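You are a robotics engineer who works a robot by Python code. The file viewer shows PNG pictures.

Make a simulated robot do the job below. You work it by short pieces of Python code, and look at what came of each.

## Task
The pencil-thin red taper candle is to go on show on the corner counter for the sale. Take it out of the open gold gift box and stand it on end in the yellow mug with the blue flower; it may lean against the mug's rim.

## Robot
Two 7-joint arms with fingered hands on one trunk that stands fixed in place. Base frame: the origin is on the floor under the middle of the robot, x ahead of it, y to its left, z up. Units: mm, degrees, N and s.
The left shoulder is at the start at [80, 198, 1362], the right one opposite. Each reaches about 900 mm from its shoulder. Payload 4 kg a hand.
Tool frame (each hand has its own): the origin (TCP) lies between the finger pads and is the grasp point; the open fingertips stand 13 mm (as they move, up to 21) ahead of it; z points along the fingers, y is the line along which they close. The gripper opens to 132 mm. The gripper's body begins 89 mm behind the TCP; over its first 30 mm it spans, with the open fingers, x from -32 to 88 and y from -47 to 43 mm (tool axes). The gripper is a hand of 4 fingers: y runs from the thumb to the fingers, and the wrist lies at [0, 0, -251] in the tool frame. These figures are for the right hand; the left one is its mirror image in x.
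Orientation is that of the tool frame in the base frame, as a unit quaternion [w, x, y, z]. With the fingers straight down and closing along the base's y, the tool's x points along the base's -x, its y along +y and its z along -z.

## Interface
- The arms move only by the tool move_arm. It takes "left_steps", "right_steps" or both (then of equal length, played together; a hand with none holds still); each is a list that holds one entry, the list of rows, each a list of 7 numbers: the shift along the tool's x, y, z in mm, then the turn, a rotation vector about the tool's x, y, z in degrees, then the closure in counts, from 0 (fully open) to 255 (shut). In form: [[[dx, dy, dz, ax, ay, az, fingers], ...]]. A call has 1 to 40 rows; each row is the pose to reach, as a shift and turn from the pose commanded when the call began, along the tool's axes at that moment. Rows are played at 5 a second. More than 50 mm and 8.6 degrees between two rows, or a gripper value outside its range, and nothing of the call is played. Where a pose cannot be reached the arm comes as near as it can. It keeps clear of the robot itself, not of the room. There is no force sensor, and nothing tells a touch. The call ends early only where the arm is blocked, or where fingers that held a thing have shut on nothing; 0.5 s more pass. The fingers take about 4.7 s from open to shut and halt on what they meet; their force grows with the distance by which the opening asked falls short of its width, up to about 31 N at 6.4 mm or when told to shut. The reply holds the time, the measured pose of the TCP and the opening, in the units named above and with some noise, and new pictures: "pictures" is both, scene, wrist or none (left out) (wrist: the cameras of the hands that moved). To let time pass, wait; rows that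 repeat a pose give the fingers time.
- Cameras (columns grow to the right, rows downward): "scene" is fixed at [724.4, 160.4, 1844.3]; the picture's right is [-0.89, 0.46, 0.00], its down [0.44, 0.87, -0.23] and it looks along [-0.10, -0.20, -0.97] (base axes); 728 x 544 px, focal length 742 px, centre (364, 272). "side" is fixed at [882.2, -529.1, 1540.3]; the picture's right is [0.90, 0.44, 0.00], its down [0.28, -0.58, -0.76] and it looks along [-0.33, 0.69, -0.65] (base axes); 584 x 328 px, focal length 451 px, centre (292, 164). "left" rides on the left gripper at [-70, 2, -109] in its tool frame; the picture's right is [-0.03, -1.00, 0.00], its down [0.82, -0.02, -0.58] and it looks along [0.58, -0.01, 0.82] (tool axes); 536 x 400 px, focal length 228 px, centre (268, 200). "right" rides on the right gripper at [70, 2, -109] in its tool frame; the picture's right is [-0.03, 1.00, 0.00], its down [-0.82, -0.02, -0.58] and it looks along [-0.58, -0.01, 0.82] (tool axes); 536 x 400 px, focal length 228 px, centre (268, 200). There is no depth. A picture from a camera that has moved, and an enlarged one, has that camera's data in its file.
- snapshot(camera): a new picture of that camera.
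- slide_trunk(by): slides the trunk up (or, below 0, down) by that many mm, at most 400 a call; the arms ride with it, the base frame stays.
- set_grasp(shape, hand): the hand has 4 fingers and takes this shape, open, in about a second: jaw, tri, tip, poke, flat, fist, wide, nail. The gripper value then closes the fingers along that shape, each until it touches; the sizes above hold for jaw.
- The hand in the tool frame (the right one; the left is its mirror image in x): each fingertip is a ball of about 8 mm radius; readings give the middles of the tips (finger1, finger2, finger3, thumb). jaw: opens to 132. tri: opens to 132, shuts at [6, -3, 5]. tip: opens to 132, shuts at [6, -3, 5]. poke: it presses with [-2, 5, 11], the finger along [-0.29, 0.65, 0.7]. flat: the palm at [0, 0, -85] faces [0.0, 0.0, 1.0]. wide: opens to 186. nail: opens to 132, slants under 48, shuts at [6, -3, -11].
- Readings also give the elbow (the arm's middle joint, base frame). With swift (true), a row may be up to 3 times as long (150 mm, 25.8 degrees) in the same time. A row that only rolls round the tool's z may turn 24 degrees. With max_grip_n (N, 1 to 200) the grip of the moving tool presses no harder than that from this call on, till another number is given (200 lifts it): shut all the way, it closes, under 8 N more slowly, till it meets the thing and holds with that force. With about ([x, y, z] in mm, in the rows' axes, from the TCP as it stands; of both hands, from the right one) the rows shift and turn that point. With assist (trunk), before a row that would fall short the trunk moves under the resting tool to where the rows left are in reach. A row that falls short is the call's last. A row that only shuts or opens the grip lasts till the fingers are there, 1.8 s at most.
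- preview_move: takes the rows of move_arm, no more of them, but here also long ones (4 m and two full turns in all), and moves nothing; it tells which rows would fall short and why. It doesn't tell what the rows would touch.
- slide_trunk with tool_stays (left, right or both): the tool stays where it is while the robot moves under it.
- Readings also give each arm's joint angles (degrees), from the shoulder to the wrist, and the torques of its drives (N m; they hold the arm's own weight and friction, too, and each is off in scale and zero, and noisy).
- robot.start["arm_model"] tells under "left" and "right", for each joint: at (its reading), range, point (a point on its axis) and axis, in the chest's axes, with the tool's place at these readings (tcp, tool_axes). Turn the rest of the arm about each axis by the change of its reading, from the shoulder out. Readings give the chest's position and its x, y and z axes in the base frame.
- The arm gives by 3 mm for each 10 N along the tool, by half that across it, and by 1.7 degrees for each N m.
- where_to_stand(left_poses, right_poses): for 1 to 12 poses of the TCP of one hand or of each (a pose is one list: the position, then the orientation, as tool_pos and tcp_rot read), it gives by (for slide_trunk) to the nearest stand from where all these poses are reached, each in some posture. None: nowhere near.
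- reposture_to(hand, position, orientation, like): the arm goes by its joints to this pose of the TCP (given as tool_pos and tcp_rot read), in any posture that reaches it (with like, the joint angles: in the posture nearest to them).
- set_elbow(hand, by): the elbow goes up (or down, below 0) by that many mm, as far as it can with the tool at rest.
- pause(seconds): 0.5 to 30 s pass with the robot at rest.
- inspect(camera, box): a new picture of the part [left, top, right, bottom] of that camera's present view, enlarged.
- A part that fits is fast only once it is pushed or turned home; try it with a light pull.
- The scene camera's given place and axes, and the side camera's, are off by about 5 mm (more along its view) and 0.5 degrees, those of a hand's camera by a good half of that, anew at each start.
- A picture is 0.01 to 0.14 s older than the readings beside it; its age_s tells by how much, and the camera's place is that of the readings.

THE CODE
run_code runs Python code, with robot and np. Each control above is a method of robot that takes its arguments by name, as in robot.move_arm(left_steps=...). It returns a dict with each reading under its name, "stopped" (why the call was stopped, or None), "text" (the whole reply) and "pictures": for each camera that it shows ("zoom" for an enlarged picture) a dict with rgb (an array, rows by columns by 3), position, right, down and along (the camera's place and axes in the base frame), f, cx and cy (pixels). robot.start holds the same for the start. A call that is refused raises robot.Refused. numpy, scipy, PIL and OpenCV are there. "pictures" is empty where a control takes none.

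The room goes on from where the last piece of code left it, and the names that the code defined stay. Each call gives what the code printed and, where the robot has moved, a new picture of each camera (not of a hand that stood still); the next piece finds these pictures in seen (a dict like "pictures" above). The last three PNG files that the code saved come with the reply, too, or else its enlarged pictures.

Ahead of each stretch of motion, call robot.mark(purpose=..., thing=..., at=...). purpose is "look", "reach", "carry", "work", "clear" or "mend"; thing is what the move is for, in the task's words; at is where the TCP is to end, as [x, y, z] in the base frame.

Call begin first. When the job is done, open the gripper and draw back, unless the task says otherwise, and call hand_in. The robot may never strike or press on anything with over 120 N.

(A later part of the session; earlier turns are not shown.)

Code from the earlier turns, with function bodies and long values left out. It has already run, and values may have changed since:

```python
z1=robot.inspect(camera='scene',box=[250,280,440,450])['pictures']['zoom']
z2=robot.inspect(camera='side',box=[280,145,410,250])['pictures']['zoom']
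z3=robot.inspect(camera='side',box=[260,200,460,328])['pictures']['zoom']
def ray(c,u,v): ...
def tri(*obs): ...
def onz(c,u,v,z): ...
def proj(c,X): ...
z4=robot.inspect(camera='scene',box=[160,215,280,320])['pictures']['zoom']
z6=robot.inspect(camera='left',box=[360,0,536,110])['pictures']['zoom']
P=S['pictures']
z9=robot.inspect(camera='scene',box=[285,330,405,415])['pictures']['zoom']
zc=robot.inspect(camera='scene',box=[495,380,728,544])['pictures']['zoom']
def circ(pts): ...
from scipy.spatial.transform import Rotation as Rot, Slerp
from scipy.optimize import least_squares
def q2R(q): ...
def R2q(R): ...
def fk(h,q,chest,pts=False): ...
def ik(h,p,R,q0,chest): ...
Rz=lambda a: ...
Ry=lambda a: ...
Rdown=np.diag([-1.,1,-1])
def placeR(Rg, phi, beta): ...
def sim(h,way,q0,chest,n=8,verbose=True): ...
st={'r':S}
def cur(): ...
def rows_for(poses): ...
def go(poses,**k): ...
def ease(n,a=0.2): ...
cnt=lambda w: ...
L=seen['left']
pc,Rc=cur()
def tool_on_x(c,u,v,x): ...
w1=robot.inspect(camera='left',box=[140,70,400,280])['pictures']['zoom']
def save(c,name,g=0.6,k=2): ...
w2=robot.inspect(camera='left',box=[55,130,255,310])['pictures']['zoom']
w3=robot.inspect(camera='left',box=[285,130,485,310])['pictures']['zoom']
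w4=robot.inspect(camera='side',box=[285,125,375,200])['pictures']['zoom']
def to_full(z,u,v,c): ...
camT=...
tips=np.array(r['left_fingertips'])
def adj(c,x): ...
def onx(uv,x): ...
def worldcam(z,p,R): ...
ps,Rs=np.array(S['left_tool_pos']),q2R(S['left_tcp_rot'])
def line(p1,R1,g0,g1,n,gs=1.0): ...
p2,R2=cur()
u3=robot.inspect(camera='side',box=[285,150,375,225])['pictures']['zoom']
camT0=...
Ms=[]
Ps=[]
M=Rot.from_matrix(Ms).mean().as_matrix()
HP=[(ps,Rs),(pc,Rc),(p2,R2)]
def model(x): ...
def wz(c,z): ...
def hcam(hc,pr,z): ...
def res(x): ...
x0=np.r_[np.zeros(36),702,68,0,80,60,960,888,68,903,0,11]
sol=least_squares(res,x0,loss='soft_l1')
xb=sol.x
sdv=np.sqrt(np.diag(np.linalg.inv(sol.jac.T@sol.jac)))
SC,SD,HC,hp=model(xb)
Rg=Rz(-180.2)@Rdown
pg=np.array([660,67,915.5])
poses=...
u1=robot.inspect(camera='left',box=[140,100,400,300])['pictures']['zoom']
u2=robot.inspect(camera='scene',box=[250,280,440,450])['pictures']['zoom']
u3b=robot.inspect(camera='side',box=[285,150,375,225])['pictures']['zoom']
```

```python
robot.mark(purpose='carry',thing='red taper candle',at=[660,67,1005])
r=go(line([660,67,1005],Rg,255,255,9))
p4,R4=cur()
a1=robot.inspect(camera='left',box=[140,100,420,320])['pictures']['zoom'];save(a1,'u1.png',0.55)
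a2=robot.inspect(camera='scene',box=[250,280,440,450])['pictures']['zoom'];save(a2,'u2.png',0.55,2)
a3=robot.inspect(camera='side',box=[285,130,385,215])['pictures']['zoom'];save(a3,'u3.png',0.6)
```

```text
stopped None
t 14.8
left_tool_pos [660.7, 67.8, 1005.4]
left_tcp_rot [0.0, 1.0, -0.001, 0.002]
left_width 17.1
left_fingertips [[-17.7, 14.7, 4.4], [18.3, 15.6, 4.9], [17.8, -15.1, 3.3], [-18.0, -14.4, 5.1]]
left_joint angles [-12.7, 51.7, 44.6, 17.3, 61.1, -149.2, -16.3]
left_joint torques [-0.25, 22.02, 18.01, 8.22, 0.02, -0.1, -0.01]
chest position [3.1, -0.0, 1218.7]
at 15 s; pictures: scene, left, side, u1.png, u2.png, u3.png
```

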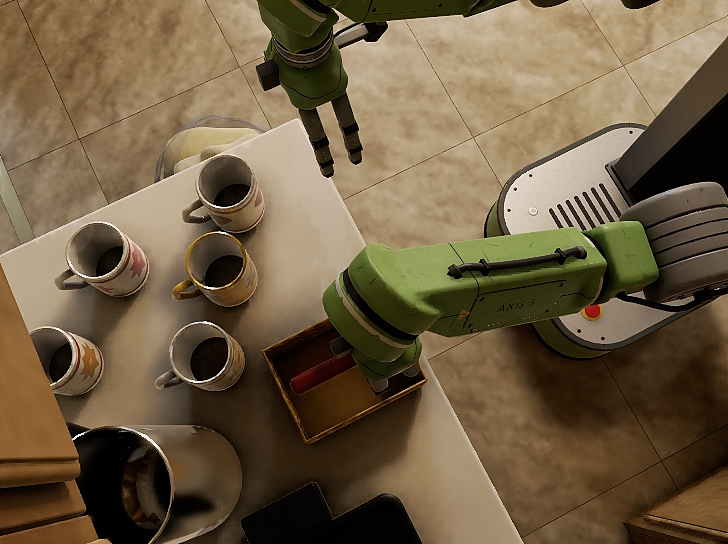

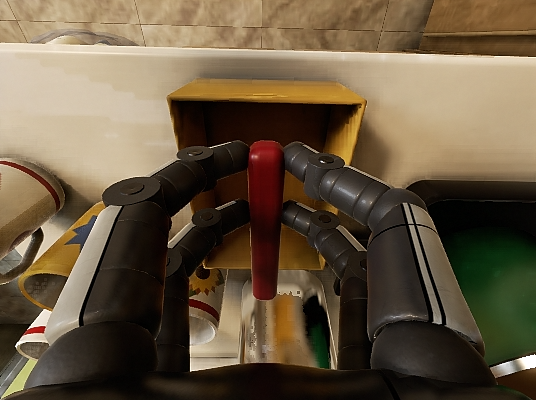

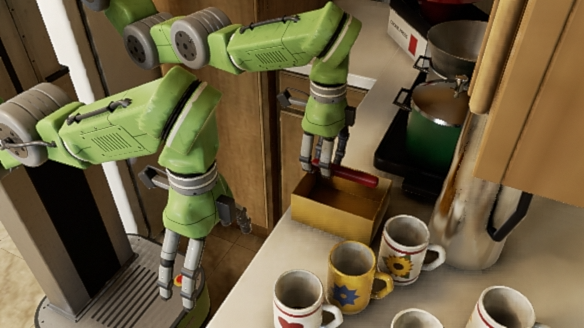

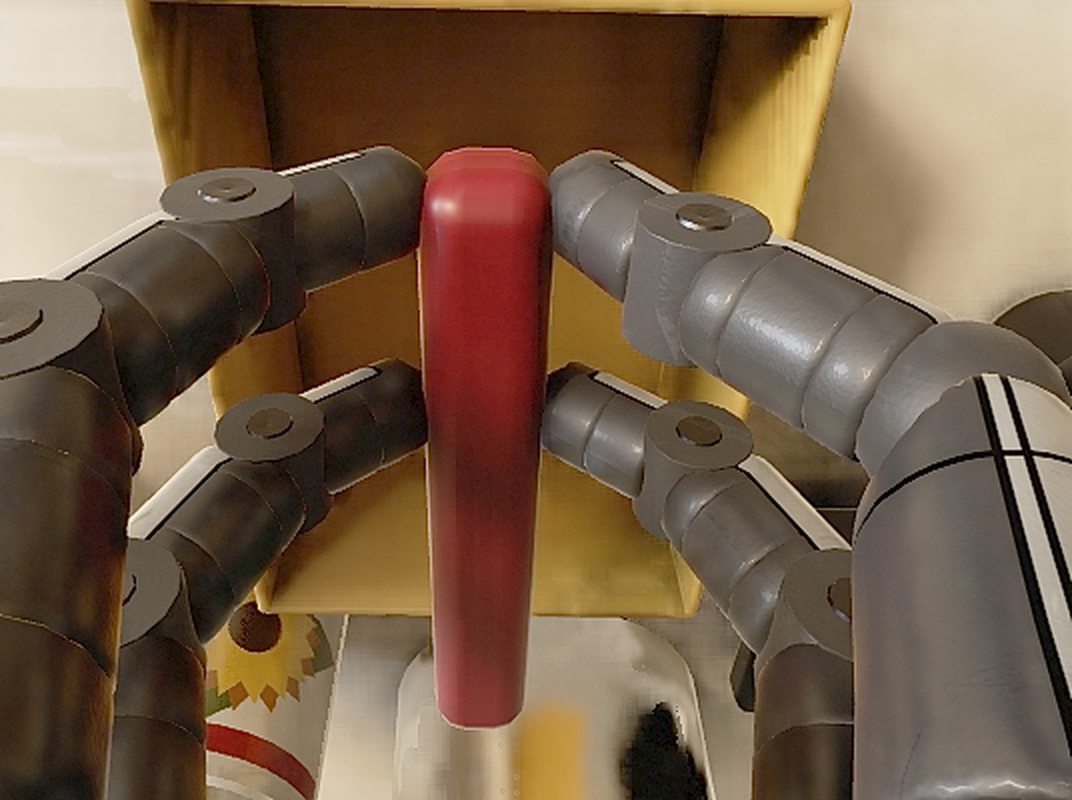

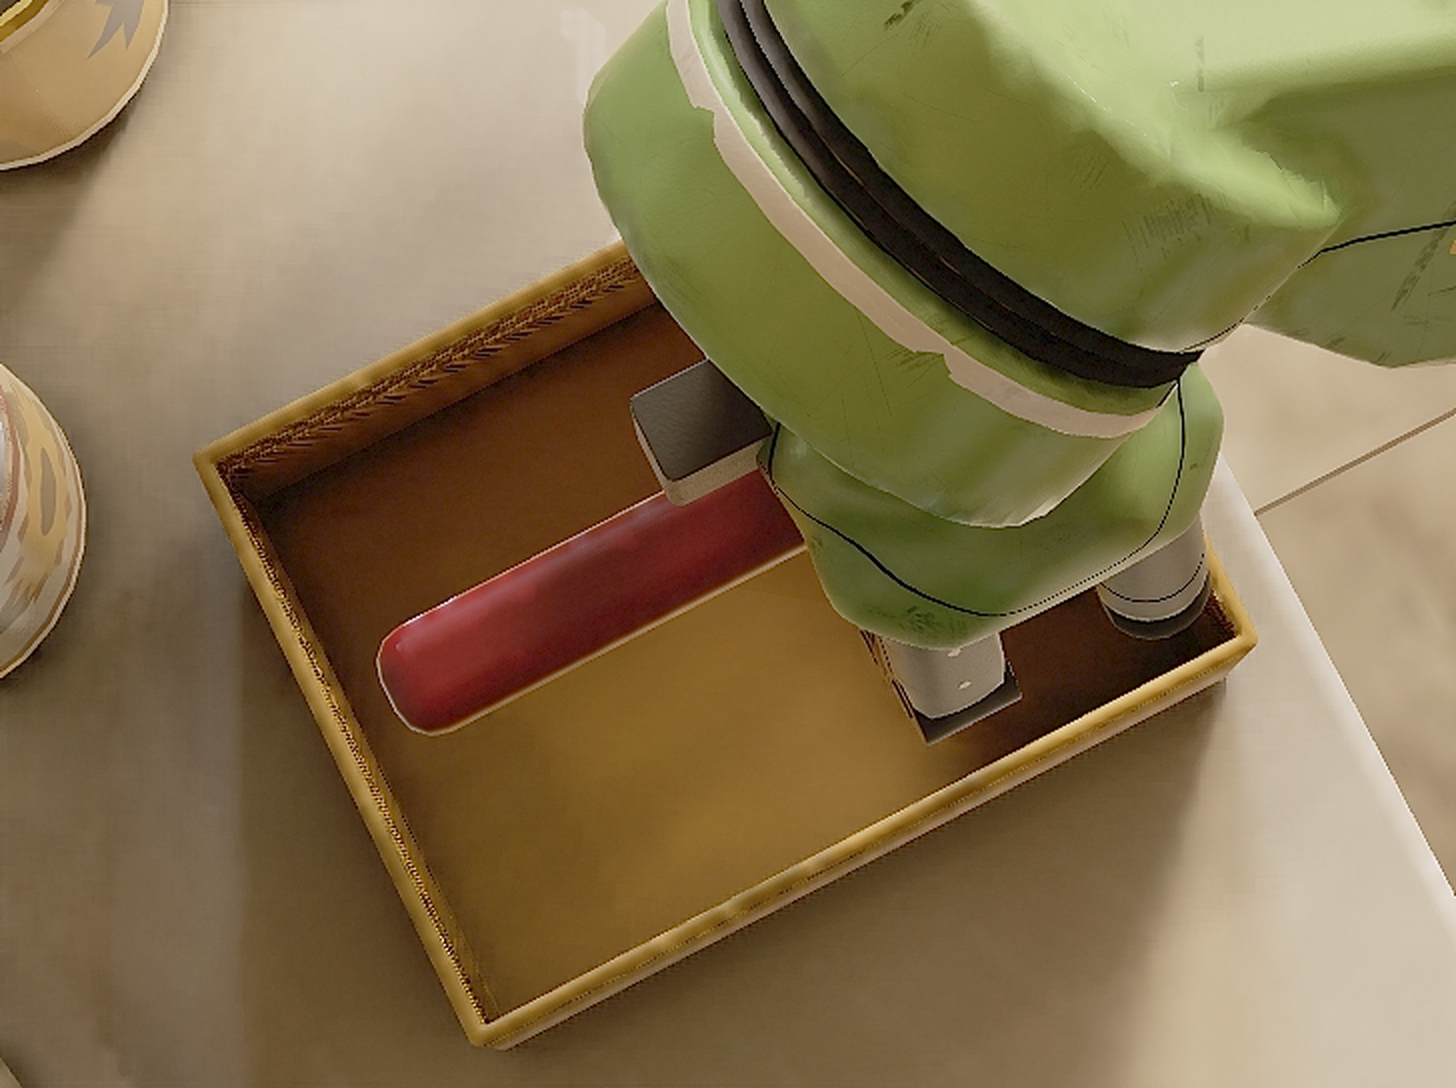

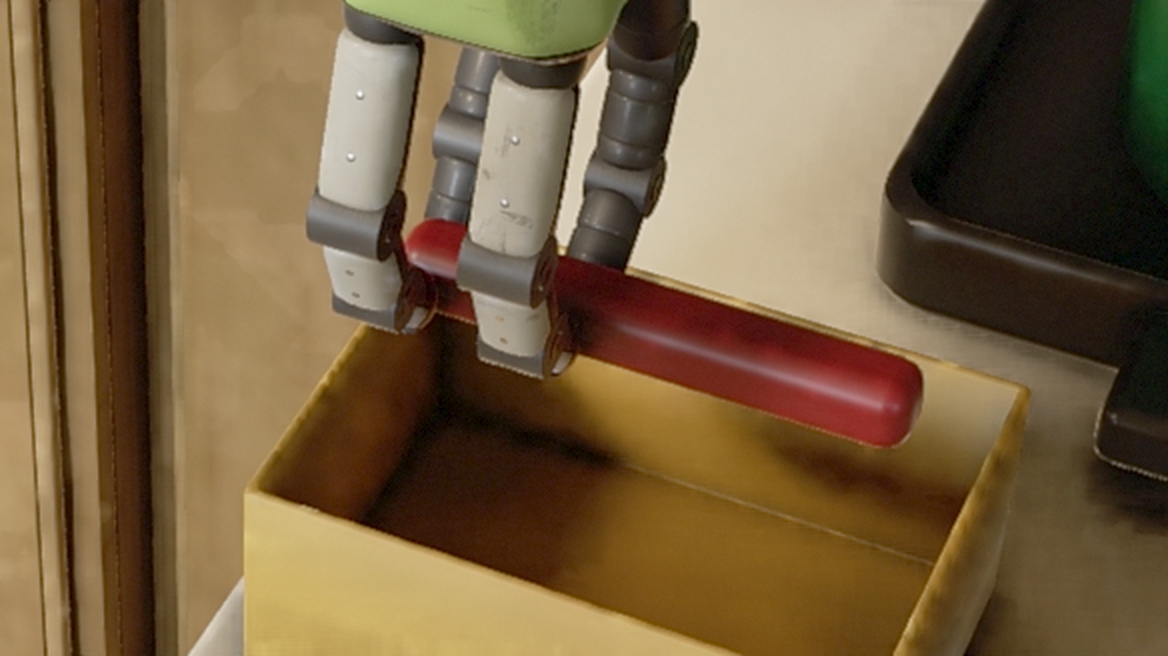

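```python
X,e=tri((wz(SC,a2),392/2,693/2),(wz(SD,a3),906/2,404/2));print('free end in tool',R4.T@(X-p4),e)
rimS=[(184,245),(345,87),(507,232),(340,386),(232,133),(462,131),(457,341),(222,342)]
rimD=[(211,148),(270,104),(333,158),(275,203),(228,116),(316,121),(316,189),(229,185)]
def f(x):
    o=[]
    for c,pts in ((wz(SC,z4),rimS),(wz(SD,z3),rimD)):
        for uv in pts:
            p,d=ray(c,*uv);q=p+d*(x[2]-p[2])/d[2];o.append(np.linalg.norm(q[:2]-x[:2])-x[3])
    return o
m=least_squares(f,[780,-108,995,36]);print('mug',m.x,m.fun)
mug=m.x[:3]
for zz in (895,900,905): print(zz,circ([onz(wz(SC,z4),*p,zz) for p in [(286,330),(293,291),(312,259),(340,232),(375,215),(412,208),(450,212),(482,225),(288,362)]]))
phi,beta=-40,10
Rp=placeR(Rz(180)@Rdown,phi,beta);fw=np.array([np.cos(np.radians(phi)),np.sin(np.radians(phi)),0])
endT=np.array([105,0,4.])
pA=mug+[0,0,20]+fw*2-Rp@endT;print('above',pA,Rp)
p0,R0=cur();sl=Slerp([0,1],Rot.from_matrix([R0,Rp]));print(np.degrees(Rot.from_matrix(Rp@R0.T).magnitude()))
poses=[]
for s in ease(26,0.2):
    p=p0+(pA-p0)*s**1.3;p[2]=p0[2]+(pA[2]-p0[2])*(np.sin(s*np.pi/2))**1.3
    poses.append((p,sl(min(s,1)).as_matrix(),255))
q=np.array(st['r']['left_joint angles']);ch=np.array(st['r']['chest position'])
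for i,(p,R,g) in enumerate(poses):
    q,e=ik('left',p,R,q,ch)
    if i%2: print(p,'end',p+R@endT,'wrist',p+R@[0,0,-251],'cam',p+R@[-80,0,-109],q,round(e,1))
print(robot.preview_move(left_steps=[rows_for(poses+[(pA-[0,0,95],Rp,255)])])['text'])
```

```text
free end in tool [101.2   0.1   4.1] [1.4, 1.4]
mug [ 778.5 -106.9  995.8   35.8] [ 0.1 -0.6  1.1 -1.3  0.1 -0.   0.1 -0.  -0.4 -0.1  0.1  0.7 -0.5  1.  -0.5  0.2]
895 (array([ 779.7, -109.1]), np.float64(31.9))
900 (array([ 779.4, -107.7]), np.float64(31.7))
905 (array([ 779.1, -106.3]), np.float64(31.5))
above [ 791.  -117.4 1119.9] [[-0.1  0.6  0.8]
 [ 0.1  0.8 -0.6]
 [-1.   0.  -0.2]]
149.75988926366333
[ 661.4   66.8 1006.6] end [ 766.3   70.2 1001.8] wrist [ 663.1   74.4 1257.4] cam [ 582.2   67.4 1116.1] [ -11.9   54.9   40.7   16.5   61.3 -147.   -16.1] 0.0
[ 665.1   61.5 1012.4] end [ 768.8   75.6 1003.3] wrist [ 673.    92.4 1261.3] cam [ 589.4   63.8 1124.4] [ -10.    58.3   38.9   13.2   64.8 -144.   -12.1] 0.0
[ 673.1   50.2 1024.7] end [ 772.2   80.1 1006.9] wrist [ 685.4  119.  1265.8] cam [ 602.7   56.5 1140. ] [  -7.3   63.2   35.4    9.4   70.  -138.6   -6.1] 0.0
[ 683.3   35.7 1039.8] end [ 774.1   79.8 1010.7] wrist [ 692.5  143.5 1266.3] cam [ 618.    47.7 1157.6] [  -5.    66.1   33.3    6.9   75.  -132.3    0.1] 0.0
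[ 694.7   19.5 1055.6] end [ 774.2   73.9 1013.8] wrist [ 692.9  162.3 1262. ] cam [ 633.3   38.3 1174.6] [  -3.2   65.3   34.7    5.5   79.4 -125.4    6.5] 0.0
[ 707.1    1.8 1071.1] end [ 773.    62.3 1015.9] wrist [ 687.   173.4 1253.2] cam [ 648.4   28.2 1190. ] [  -2.2   60.9   39.6    5.3   82.6 -117.5   13.2] 0.0
[ 720.3  -16.9 1085.4] end [ 771.2   44.7 1017.2] wrist [ 675.7  175.2 1240.6] cam [ 662.8   17.2 1202.8] [  -2.1   54.    46.1    6.5   84.  -108.1   19.9] 0.0
[ 734.3  -36.8 1097.8] end [ 769.6   21.3 1017.7] wrist [ 660.6  166.6 1225.2] cam [ 676.3    4.9 1212.7] [ -3.   46.   52.8   9.2  83.  -96.9  26.6] 0.0
[ 748.9  -57.5 1107.9] end [ 769.1   -7.7 1017.6] wrist [ 643.4  147.1 1208.1] cam [ 688.9   -9.1 1219. ] [ -5.1  38.1  58.5  12.3  79.4 -83.6  33.3] 0.0
[ 764.   -79.  1115.1] end [ 770.6  -41.7 1017.1] wrist [ 626.   116.5 1190.6] cam [ 700.8  -25.  1221.6] [ -8.4  31.5  62.7  14.6  73.  -68.7  40.6] 0.0
[ 778.6  -99.8 1118.9] end [ 774.6  -77.  1016.5] wrist [ 611.4   78.8 1175.1] cam [ 711.1  -41.8 1220.7] [-12.5  27.6  65.3  14.9  64.2 -53.5  48.8] 0.0
[ 787.9 -113.  1119.9] end [ 778.5 -100.3 1016. ] wrist [ 603.9   51.3 1166.3] cam [ 717.4  -53.3 1218.6] [-15.5  26.8  66.2  13.2  56.9 -43.6  55.4] 0.0
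[ 791.  -117.4 1119.9] end [ 780.1 -108.2 1015.8] wrist [ 601.7   41.5 1163.5] cam [ 719.4  -57.3 1217.7] [-16.6  26.9  66.4  12.2  54.  -40.2  58. ] 0.0
every row is in reach
left fingertips at the last pose, as now bent (base frame): [[806.0, -112.0, 1041.0], [801.0, -108.0, 1006.0], [781.0, -131.0, 1006.0], [787.0, -135.0, 1041.0]]
at 15 s; pictures: scene, side
```

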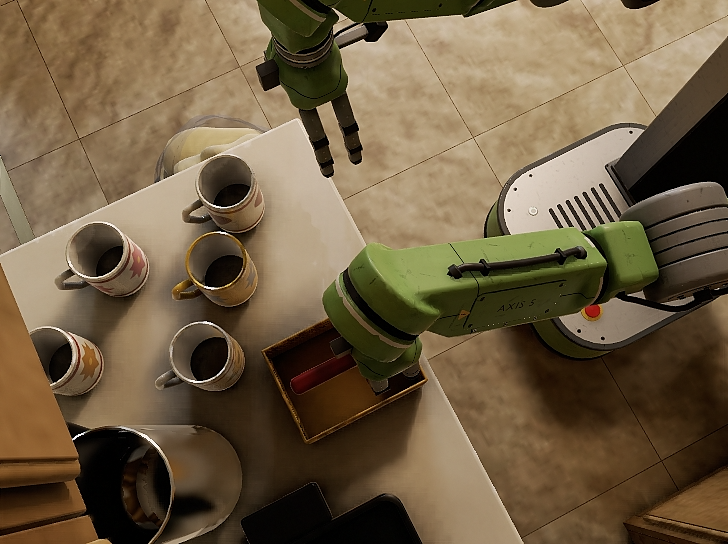

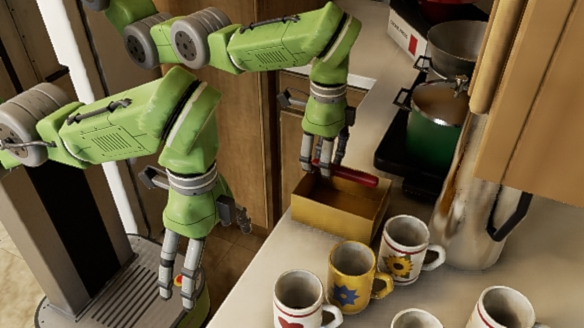

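```python
robot.mark(purpose='carry',thing='red taper candle',at=[float(v) for v in pA])
r=go(poses)
p5,R5=cur()
b1=robot.inspect(camera='left',box=[130,120,410,380])['pictures']['zoom'];save(b1,'u1.png',0.6)
b2=robot.inspect(camera='scene',box=[140,180,320,330])['pictures']['zoom'];save(b2,'u2.png',0.7,2)
b3=robot.inspect(camera='side',box=[290,160,420,310])['pictures']['zoom'];save(b3,'u3.png',0.8)
```

```text
stopped None
t 20.3
left_tool_pos [789.0, -117.6, 1120.8]
left_tcp_rot [0.602, 0.262, 0.721, -0.222]
left_width 17.1
left_fingertips [[-17.7, 14.7, 4.4], [18.3, 15.6, 4.9], [17.8, -15.1, 3.3], [-18.0, -14.4, 5.1]]
left_joint angles [-16.7, 25.7, 59.1, 27.3, 50.1, -45.9, 66.6]
left_joint torques [-0.03, 19.97, 20.41, 10.0, 0.5, 0.96, 0.03]
chest position [3.9, -0.9, 1214.4]
at 20 s; pictures: scene, left, side, u1.png, u2.png, u3.png
```

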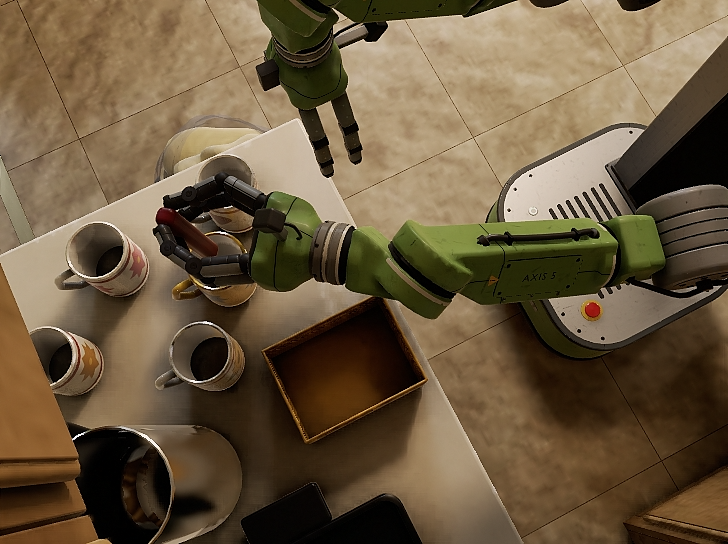

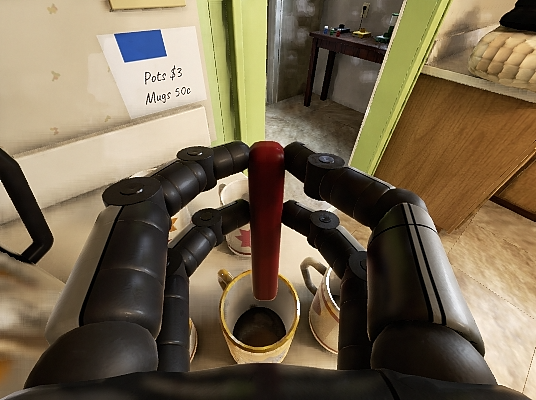

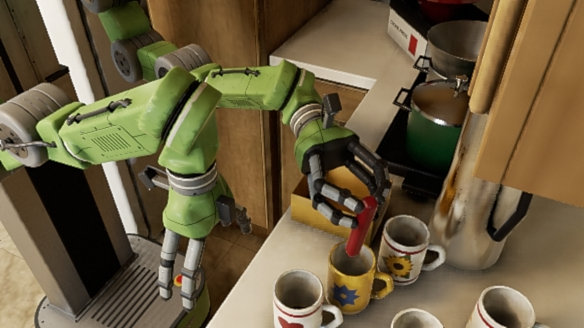

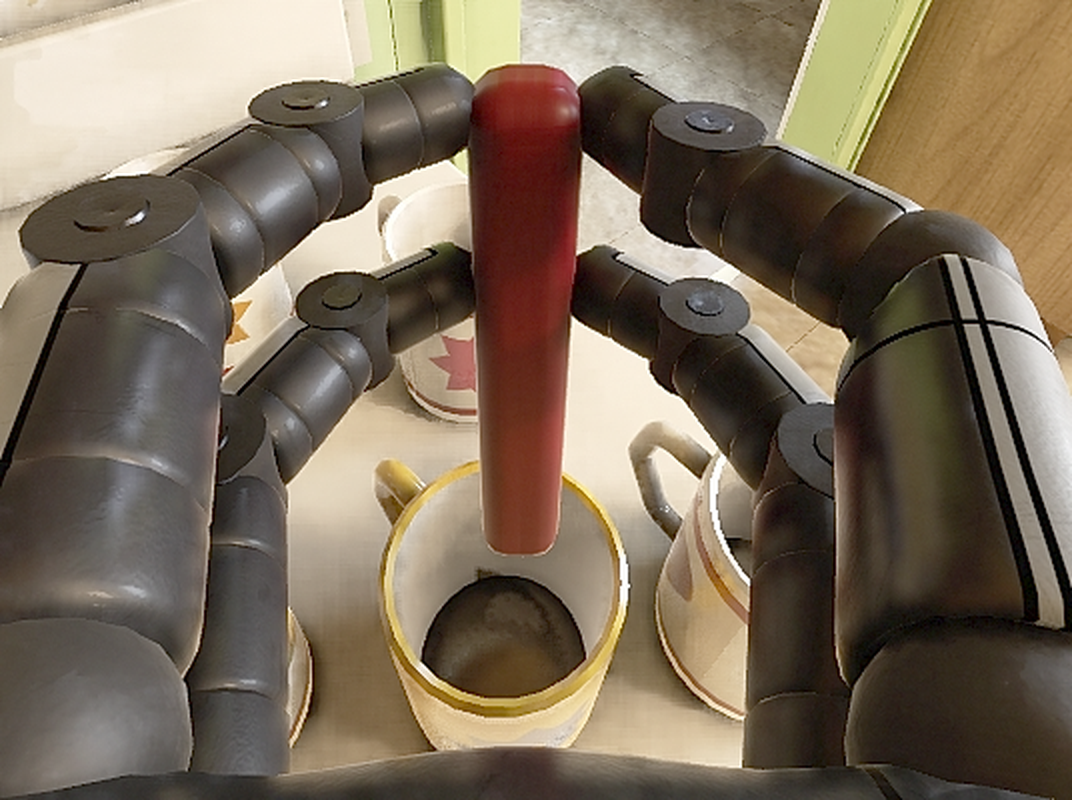

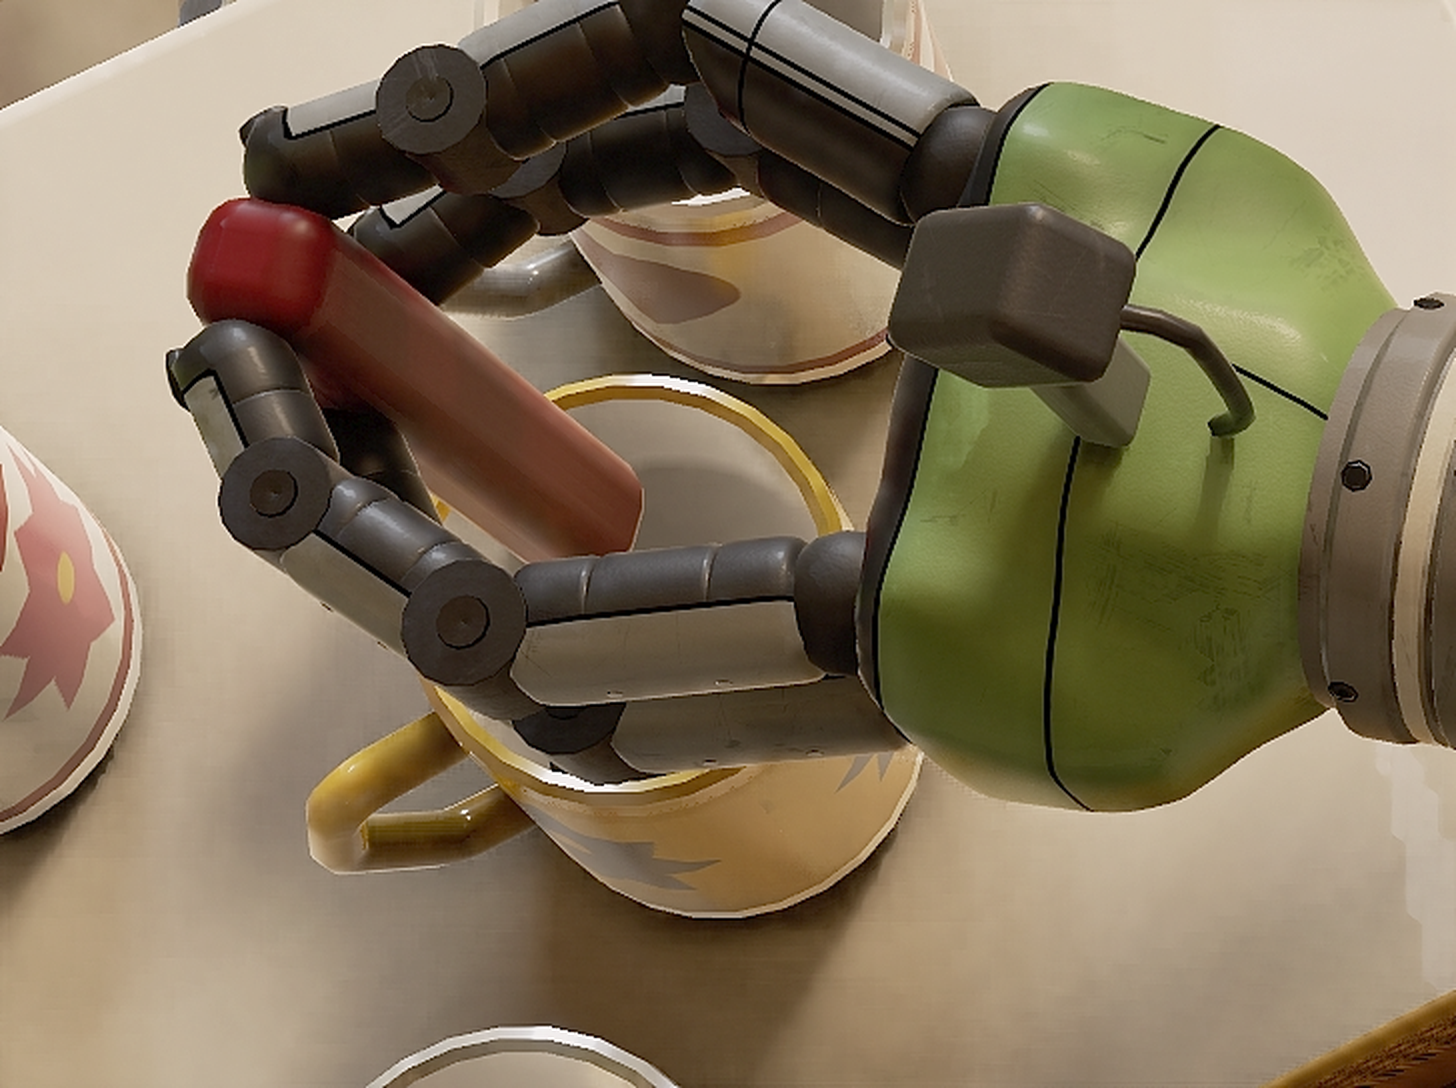

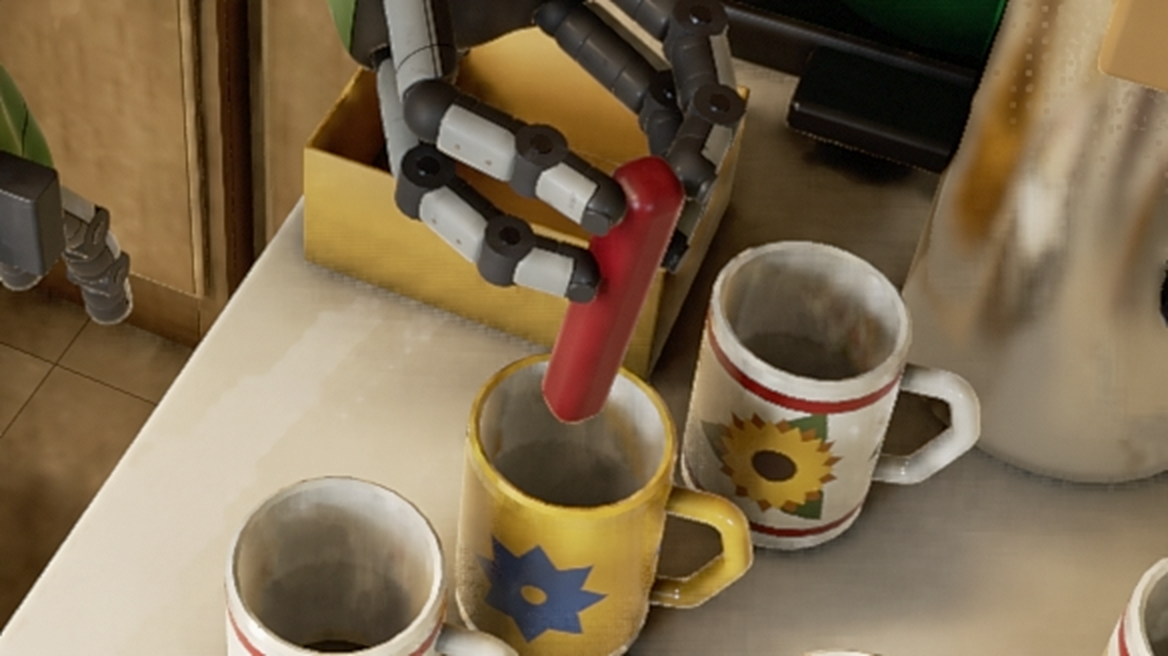

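```python
HB=hcam(HC,(p5,R5),b1)
rimH=[(379,585),(630,590),(505,717),(440,476),(590,496),(415,672),(595,672),(397,520)]
def f2(x):
    o=f(x)
    for uv in rimH:
        p,d=ray(HB,uv[0]/2,uv[1]/2);q=p+d*(x[2]-p[2])/d[2];o.append(np.linalg.norm(q[:2]-x[:2])-x[3])
    return o
m=least_squares(f2,m.x);print(m.x,m.fun)
print('hand only',circ([onz(HB,u/2,v/2,996) for u,v in rimH]))
mug=m.x[:3]
pB=mug+fw*7+[0,0,29.5];print(pB,'end',pB+Rp@endT)
if np.linalg.norm(mug-[778.5,-106.9,995.8])<4:
    robot.mark(purpose='carry',thing='red taper candle',at=[float(v) for v in pB])
    r=go(line(pB,Rp,255,255,11))
    p6,R6=cur()
    c1=robot.inspect(camera='left',box=[130,120,410,380])['pictures']['zoom'];save(c1,'u1.png',0.6)
    c2=robot.inspect(camera='scene',box=[140,180,320,330])['pictures']['zoom'];save(c2,'u2.png',0.7,2)
    c3=robot.inspect(camera='side',box=[300,205,410,300])['pictures']['zoom'];save(c3,'u3.png',0.8)
```

```text
[ 778.6 -106.2  995.2   35.9] [ 0.5  0.3  0.7 -2.2  0.9  0.3 -0.8 -0.4 -0.1 -0.2 -0.2  0.8 -0.4  0.7 -0.6  0.5  1.2 -0.2  0.9 -0.  -2.2  0.1 -0.2  0.8]
hand only (array([ 778.4, -104.8]), np.float64(35.6))
[ 784.  -110.7 1024.7] end [ 773.  -101.5  920.6]
stopped None
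t 22.8
left_tool_pos [785.5, -110.6, 1023.1]
left_tcp_rot [0.603, 0.262, 0.72, -0.222]
left_width 17.1
left_fingertips [[-17.7, 14.7, 4.4], [18.3, 15.6, 4.9], [17.8, -15.1, 3.3], [-18.0, -14.4, 5.1]]
left_joint angles [-16.2, 20.2, 50.7, 32.0, 57.2, -38.3, 53.3]
left_joint torques [0.02, 19.65, 20.16, 10.46, 0.68, 0.82, -0.08]
chest position [3.8, -0.9, 1214.4]
at 23 s; pictures: scene, left, side, u1.png, u2.png, u3.png
```

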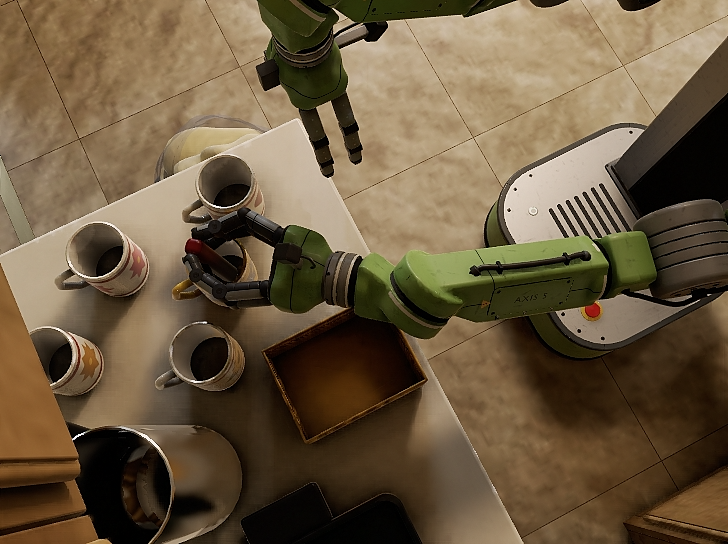

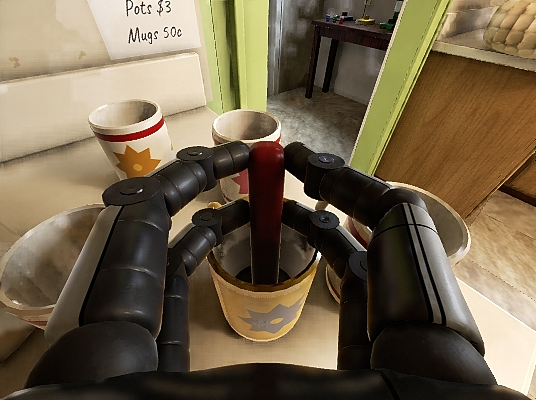

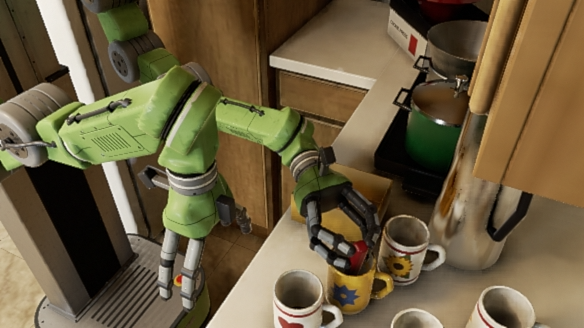

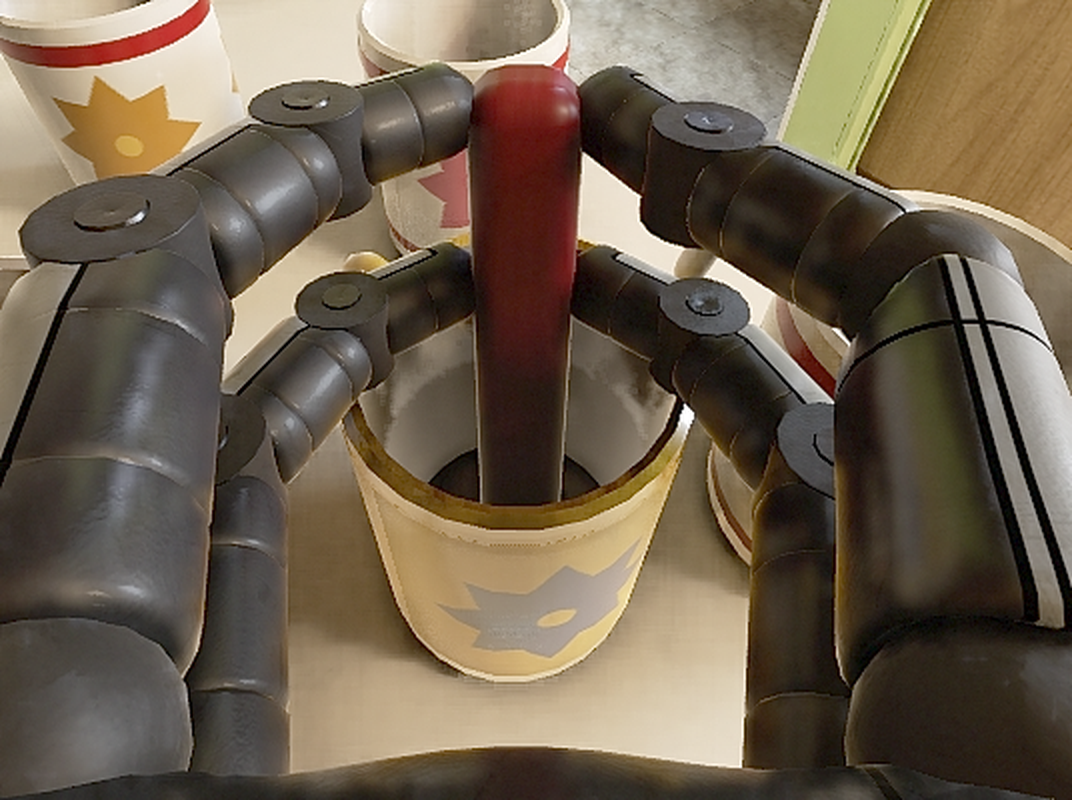

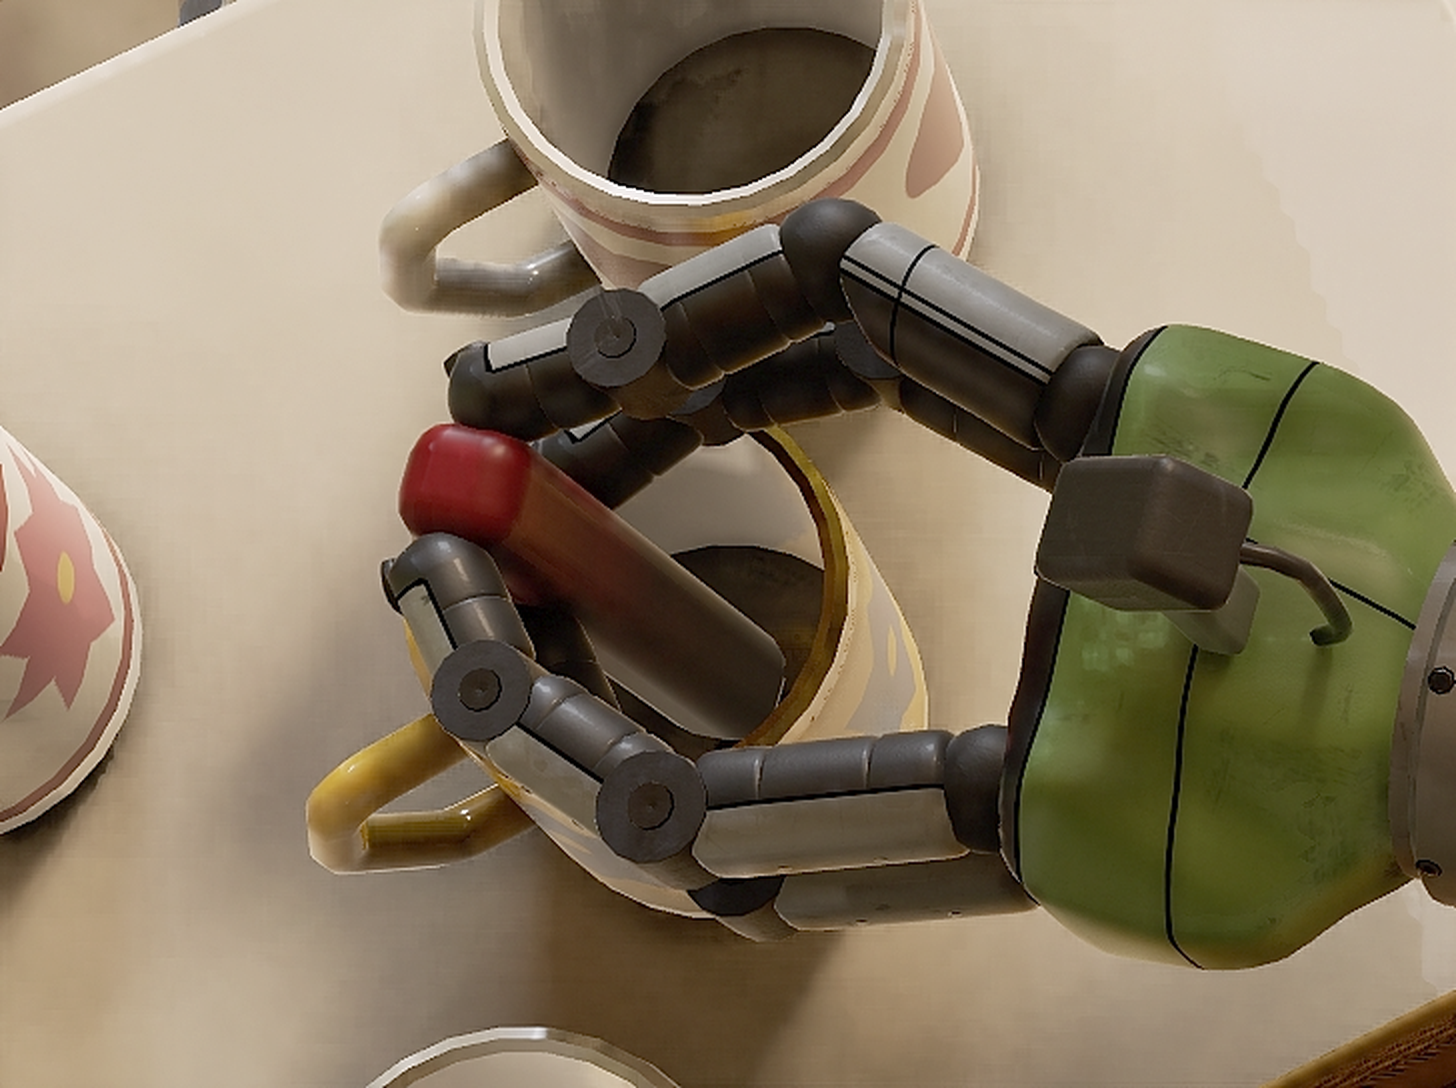

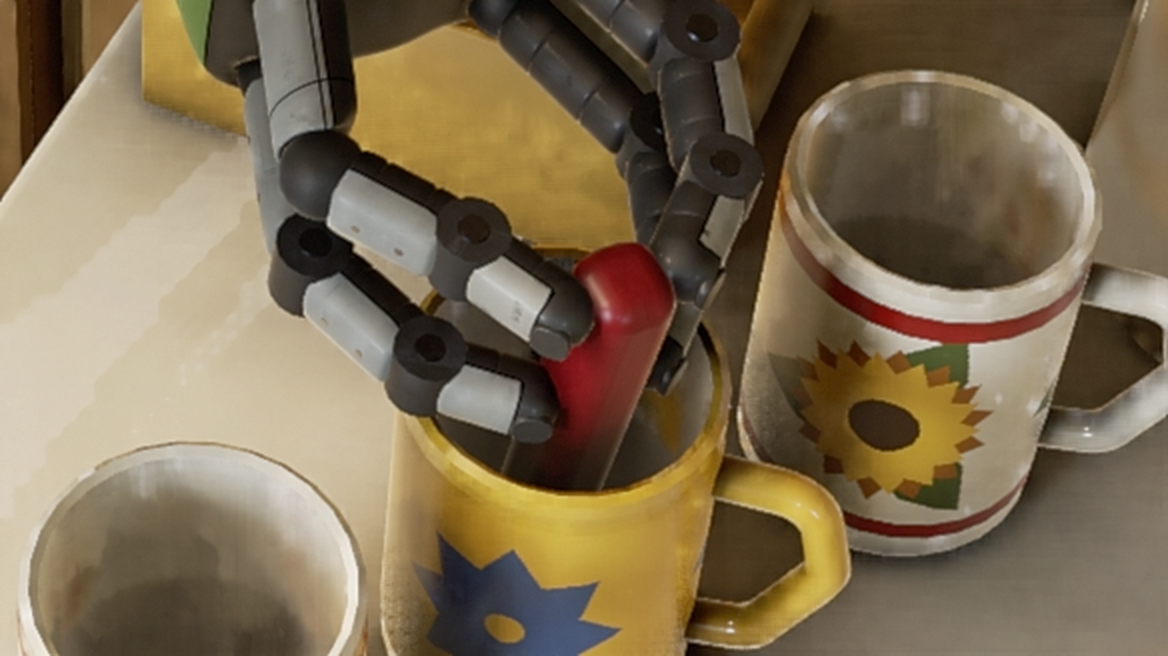

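```python
robot.mark(purpose='clear',thing='red taper candle',at=[float(v) for v in p6])
r=go([(p6,R6,cnt(23)),(p6,R6,cnt(36))])
c1=robot.inspect(camera='left',box=[130,120,410,380])['pictures']['zoom'];save(c1,'u1.png',0.6)
c3=robot.inspect(camera='side',box=[300,205,410,300])['pictures']['zoom'];save(c3,'u3.png',0.8)
```

```text
stopped None
t 24.4
left_tool_pos [785.5, -110.7, 1023.2]
left_tcp_rot [0.603, 0.262, 0.72, -0.222]
left_width 35.4
left_fingertips [[-17.8, 25.3, 4.8], [18.5, 26.2, 5.4], [18.0, -25.7, 5.4], [-17.3, -25.9, 4.9]]
left_joint angles [-16.2, 20.2, 50.7, 31.9, 57.2, -38.3, 53.3]
left_joint torques [-0.1, 19.39, 20.04, 10.21, 0.55, 0.7, -0.02]
chest position [3.7, -0.9, 1214.4]
at 25 s; pictures: scene, left, side, u1.png, u3.png
```

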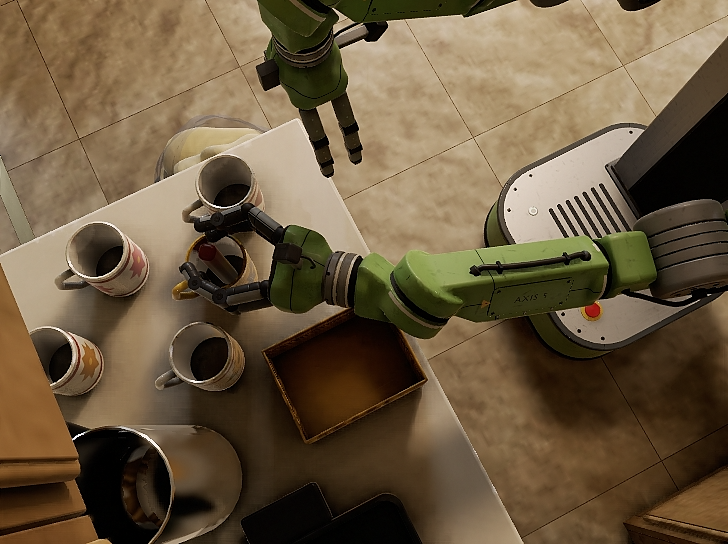

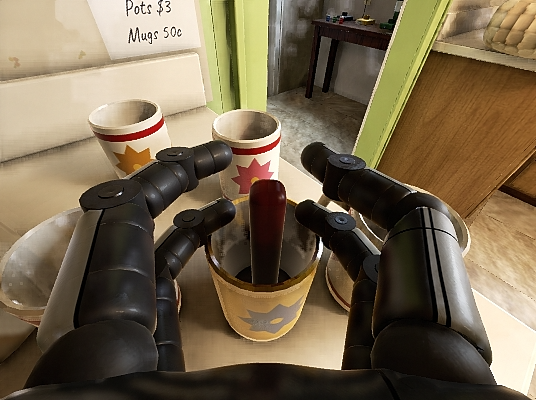

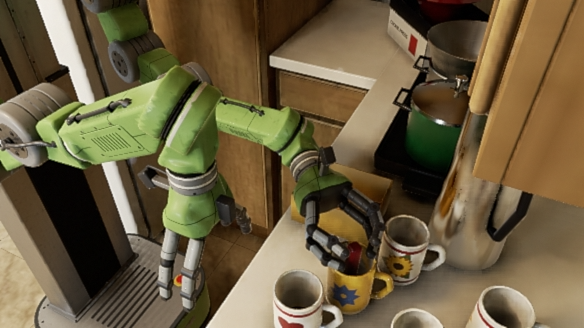

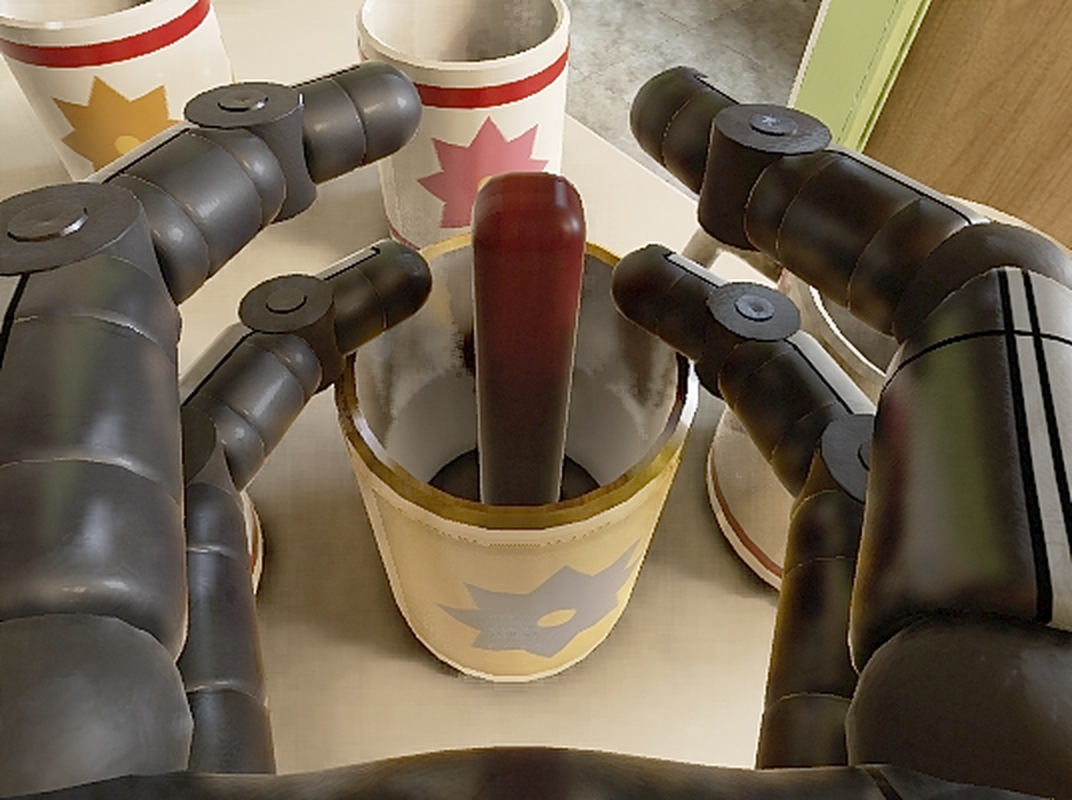

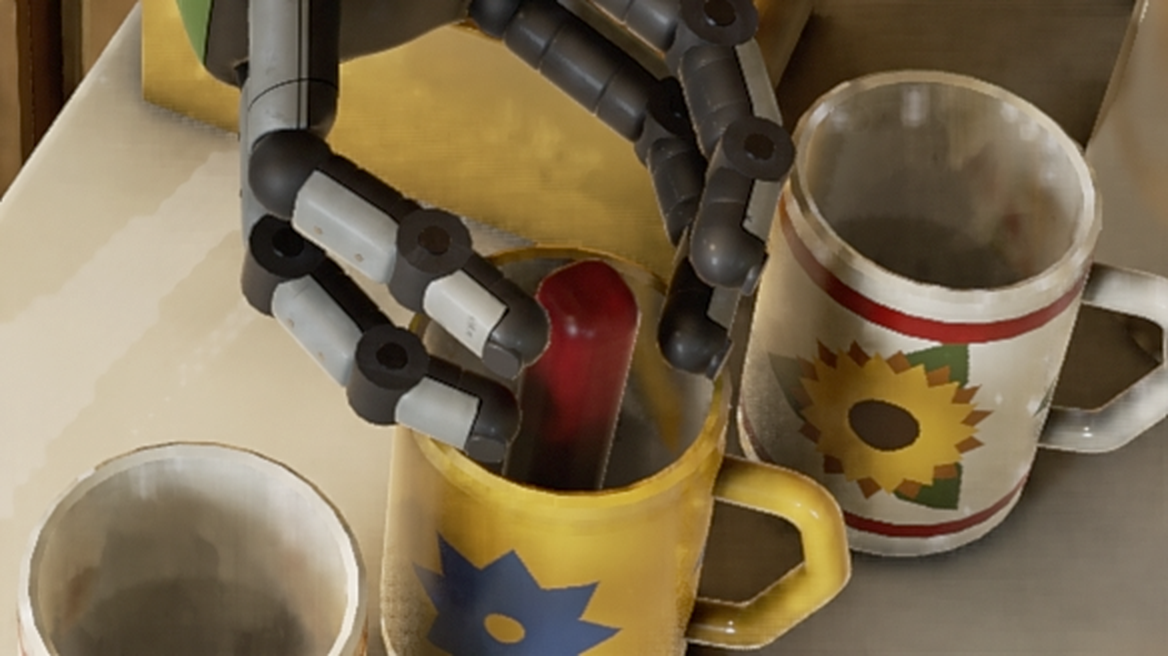

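```python
pE=[720,-35,1130]
robot.mark(purpose='clear',thing='red taper candle',at=pE)
poses=line(pE,Rp,cnt(36),0,16)
pv=robot.preview_move(left_steps=[rows_for(poses)]);print(pv['text'])
if 'fall short' not in pv['text']:
    r=go(poses)
    d2=robot.inspect(camera='scene',box=[160,215,280,320])['pictures']['zoom'];save(d2,'u2.png',0.7,1)
    d3=robot.inspect(camera='side',box=[260,200,460,328])['pictures']['zoom'];save(d3,'u3.png',0.8,2)
```

```text
every row is in reach
left fingertips at the last pose, as now bent (base frame): [[742.0, -22.0, 1147.0], [738.0, -17.0, 1111.0], [704.0, -57.0, 1111.0], [709.0, -61.0, 1147.0]]
stopped None
t 29.5
left_tool_pos [719.0, -37.4, 1130.0]
left_tcp_rot [0.605, 0.261, 0.718, -0.222]
left_width 131.3
left_fingertips [[-17.1, 74.5, 5.0], [17.3, 73.4, 5.1], [18.1, -74.1, 4.8], [-18.4, -74.5, 4.9]]
left_joint angles [-9.4, 0.3, 77.2, 43.9, 56.6, -59.0, 71.4]
left_joint torques [0.06, 15.42, 19.25, 9.54, 0.55, 0.88, -0.05]
chest position [3.4, -0.6, 1214.4]
at 30 s; pictures: scene, left, side, u2.png, u3.png
```

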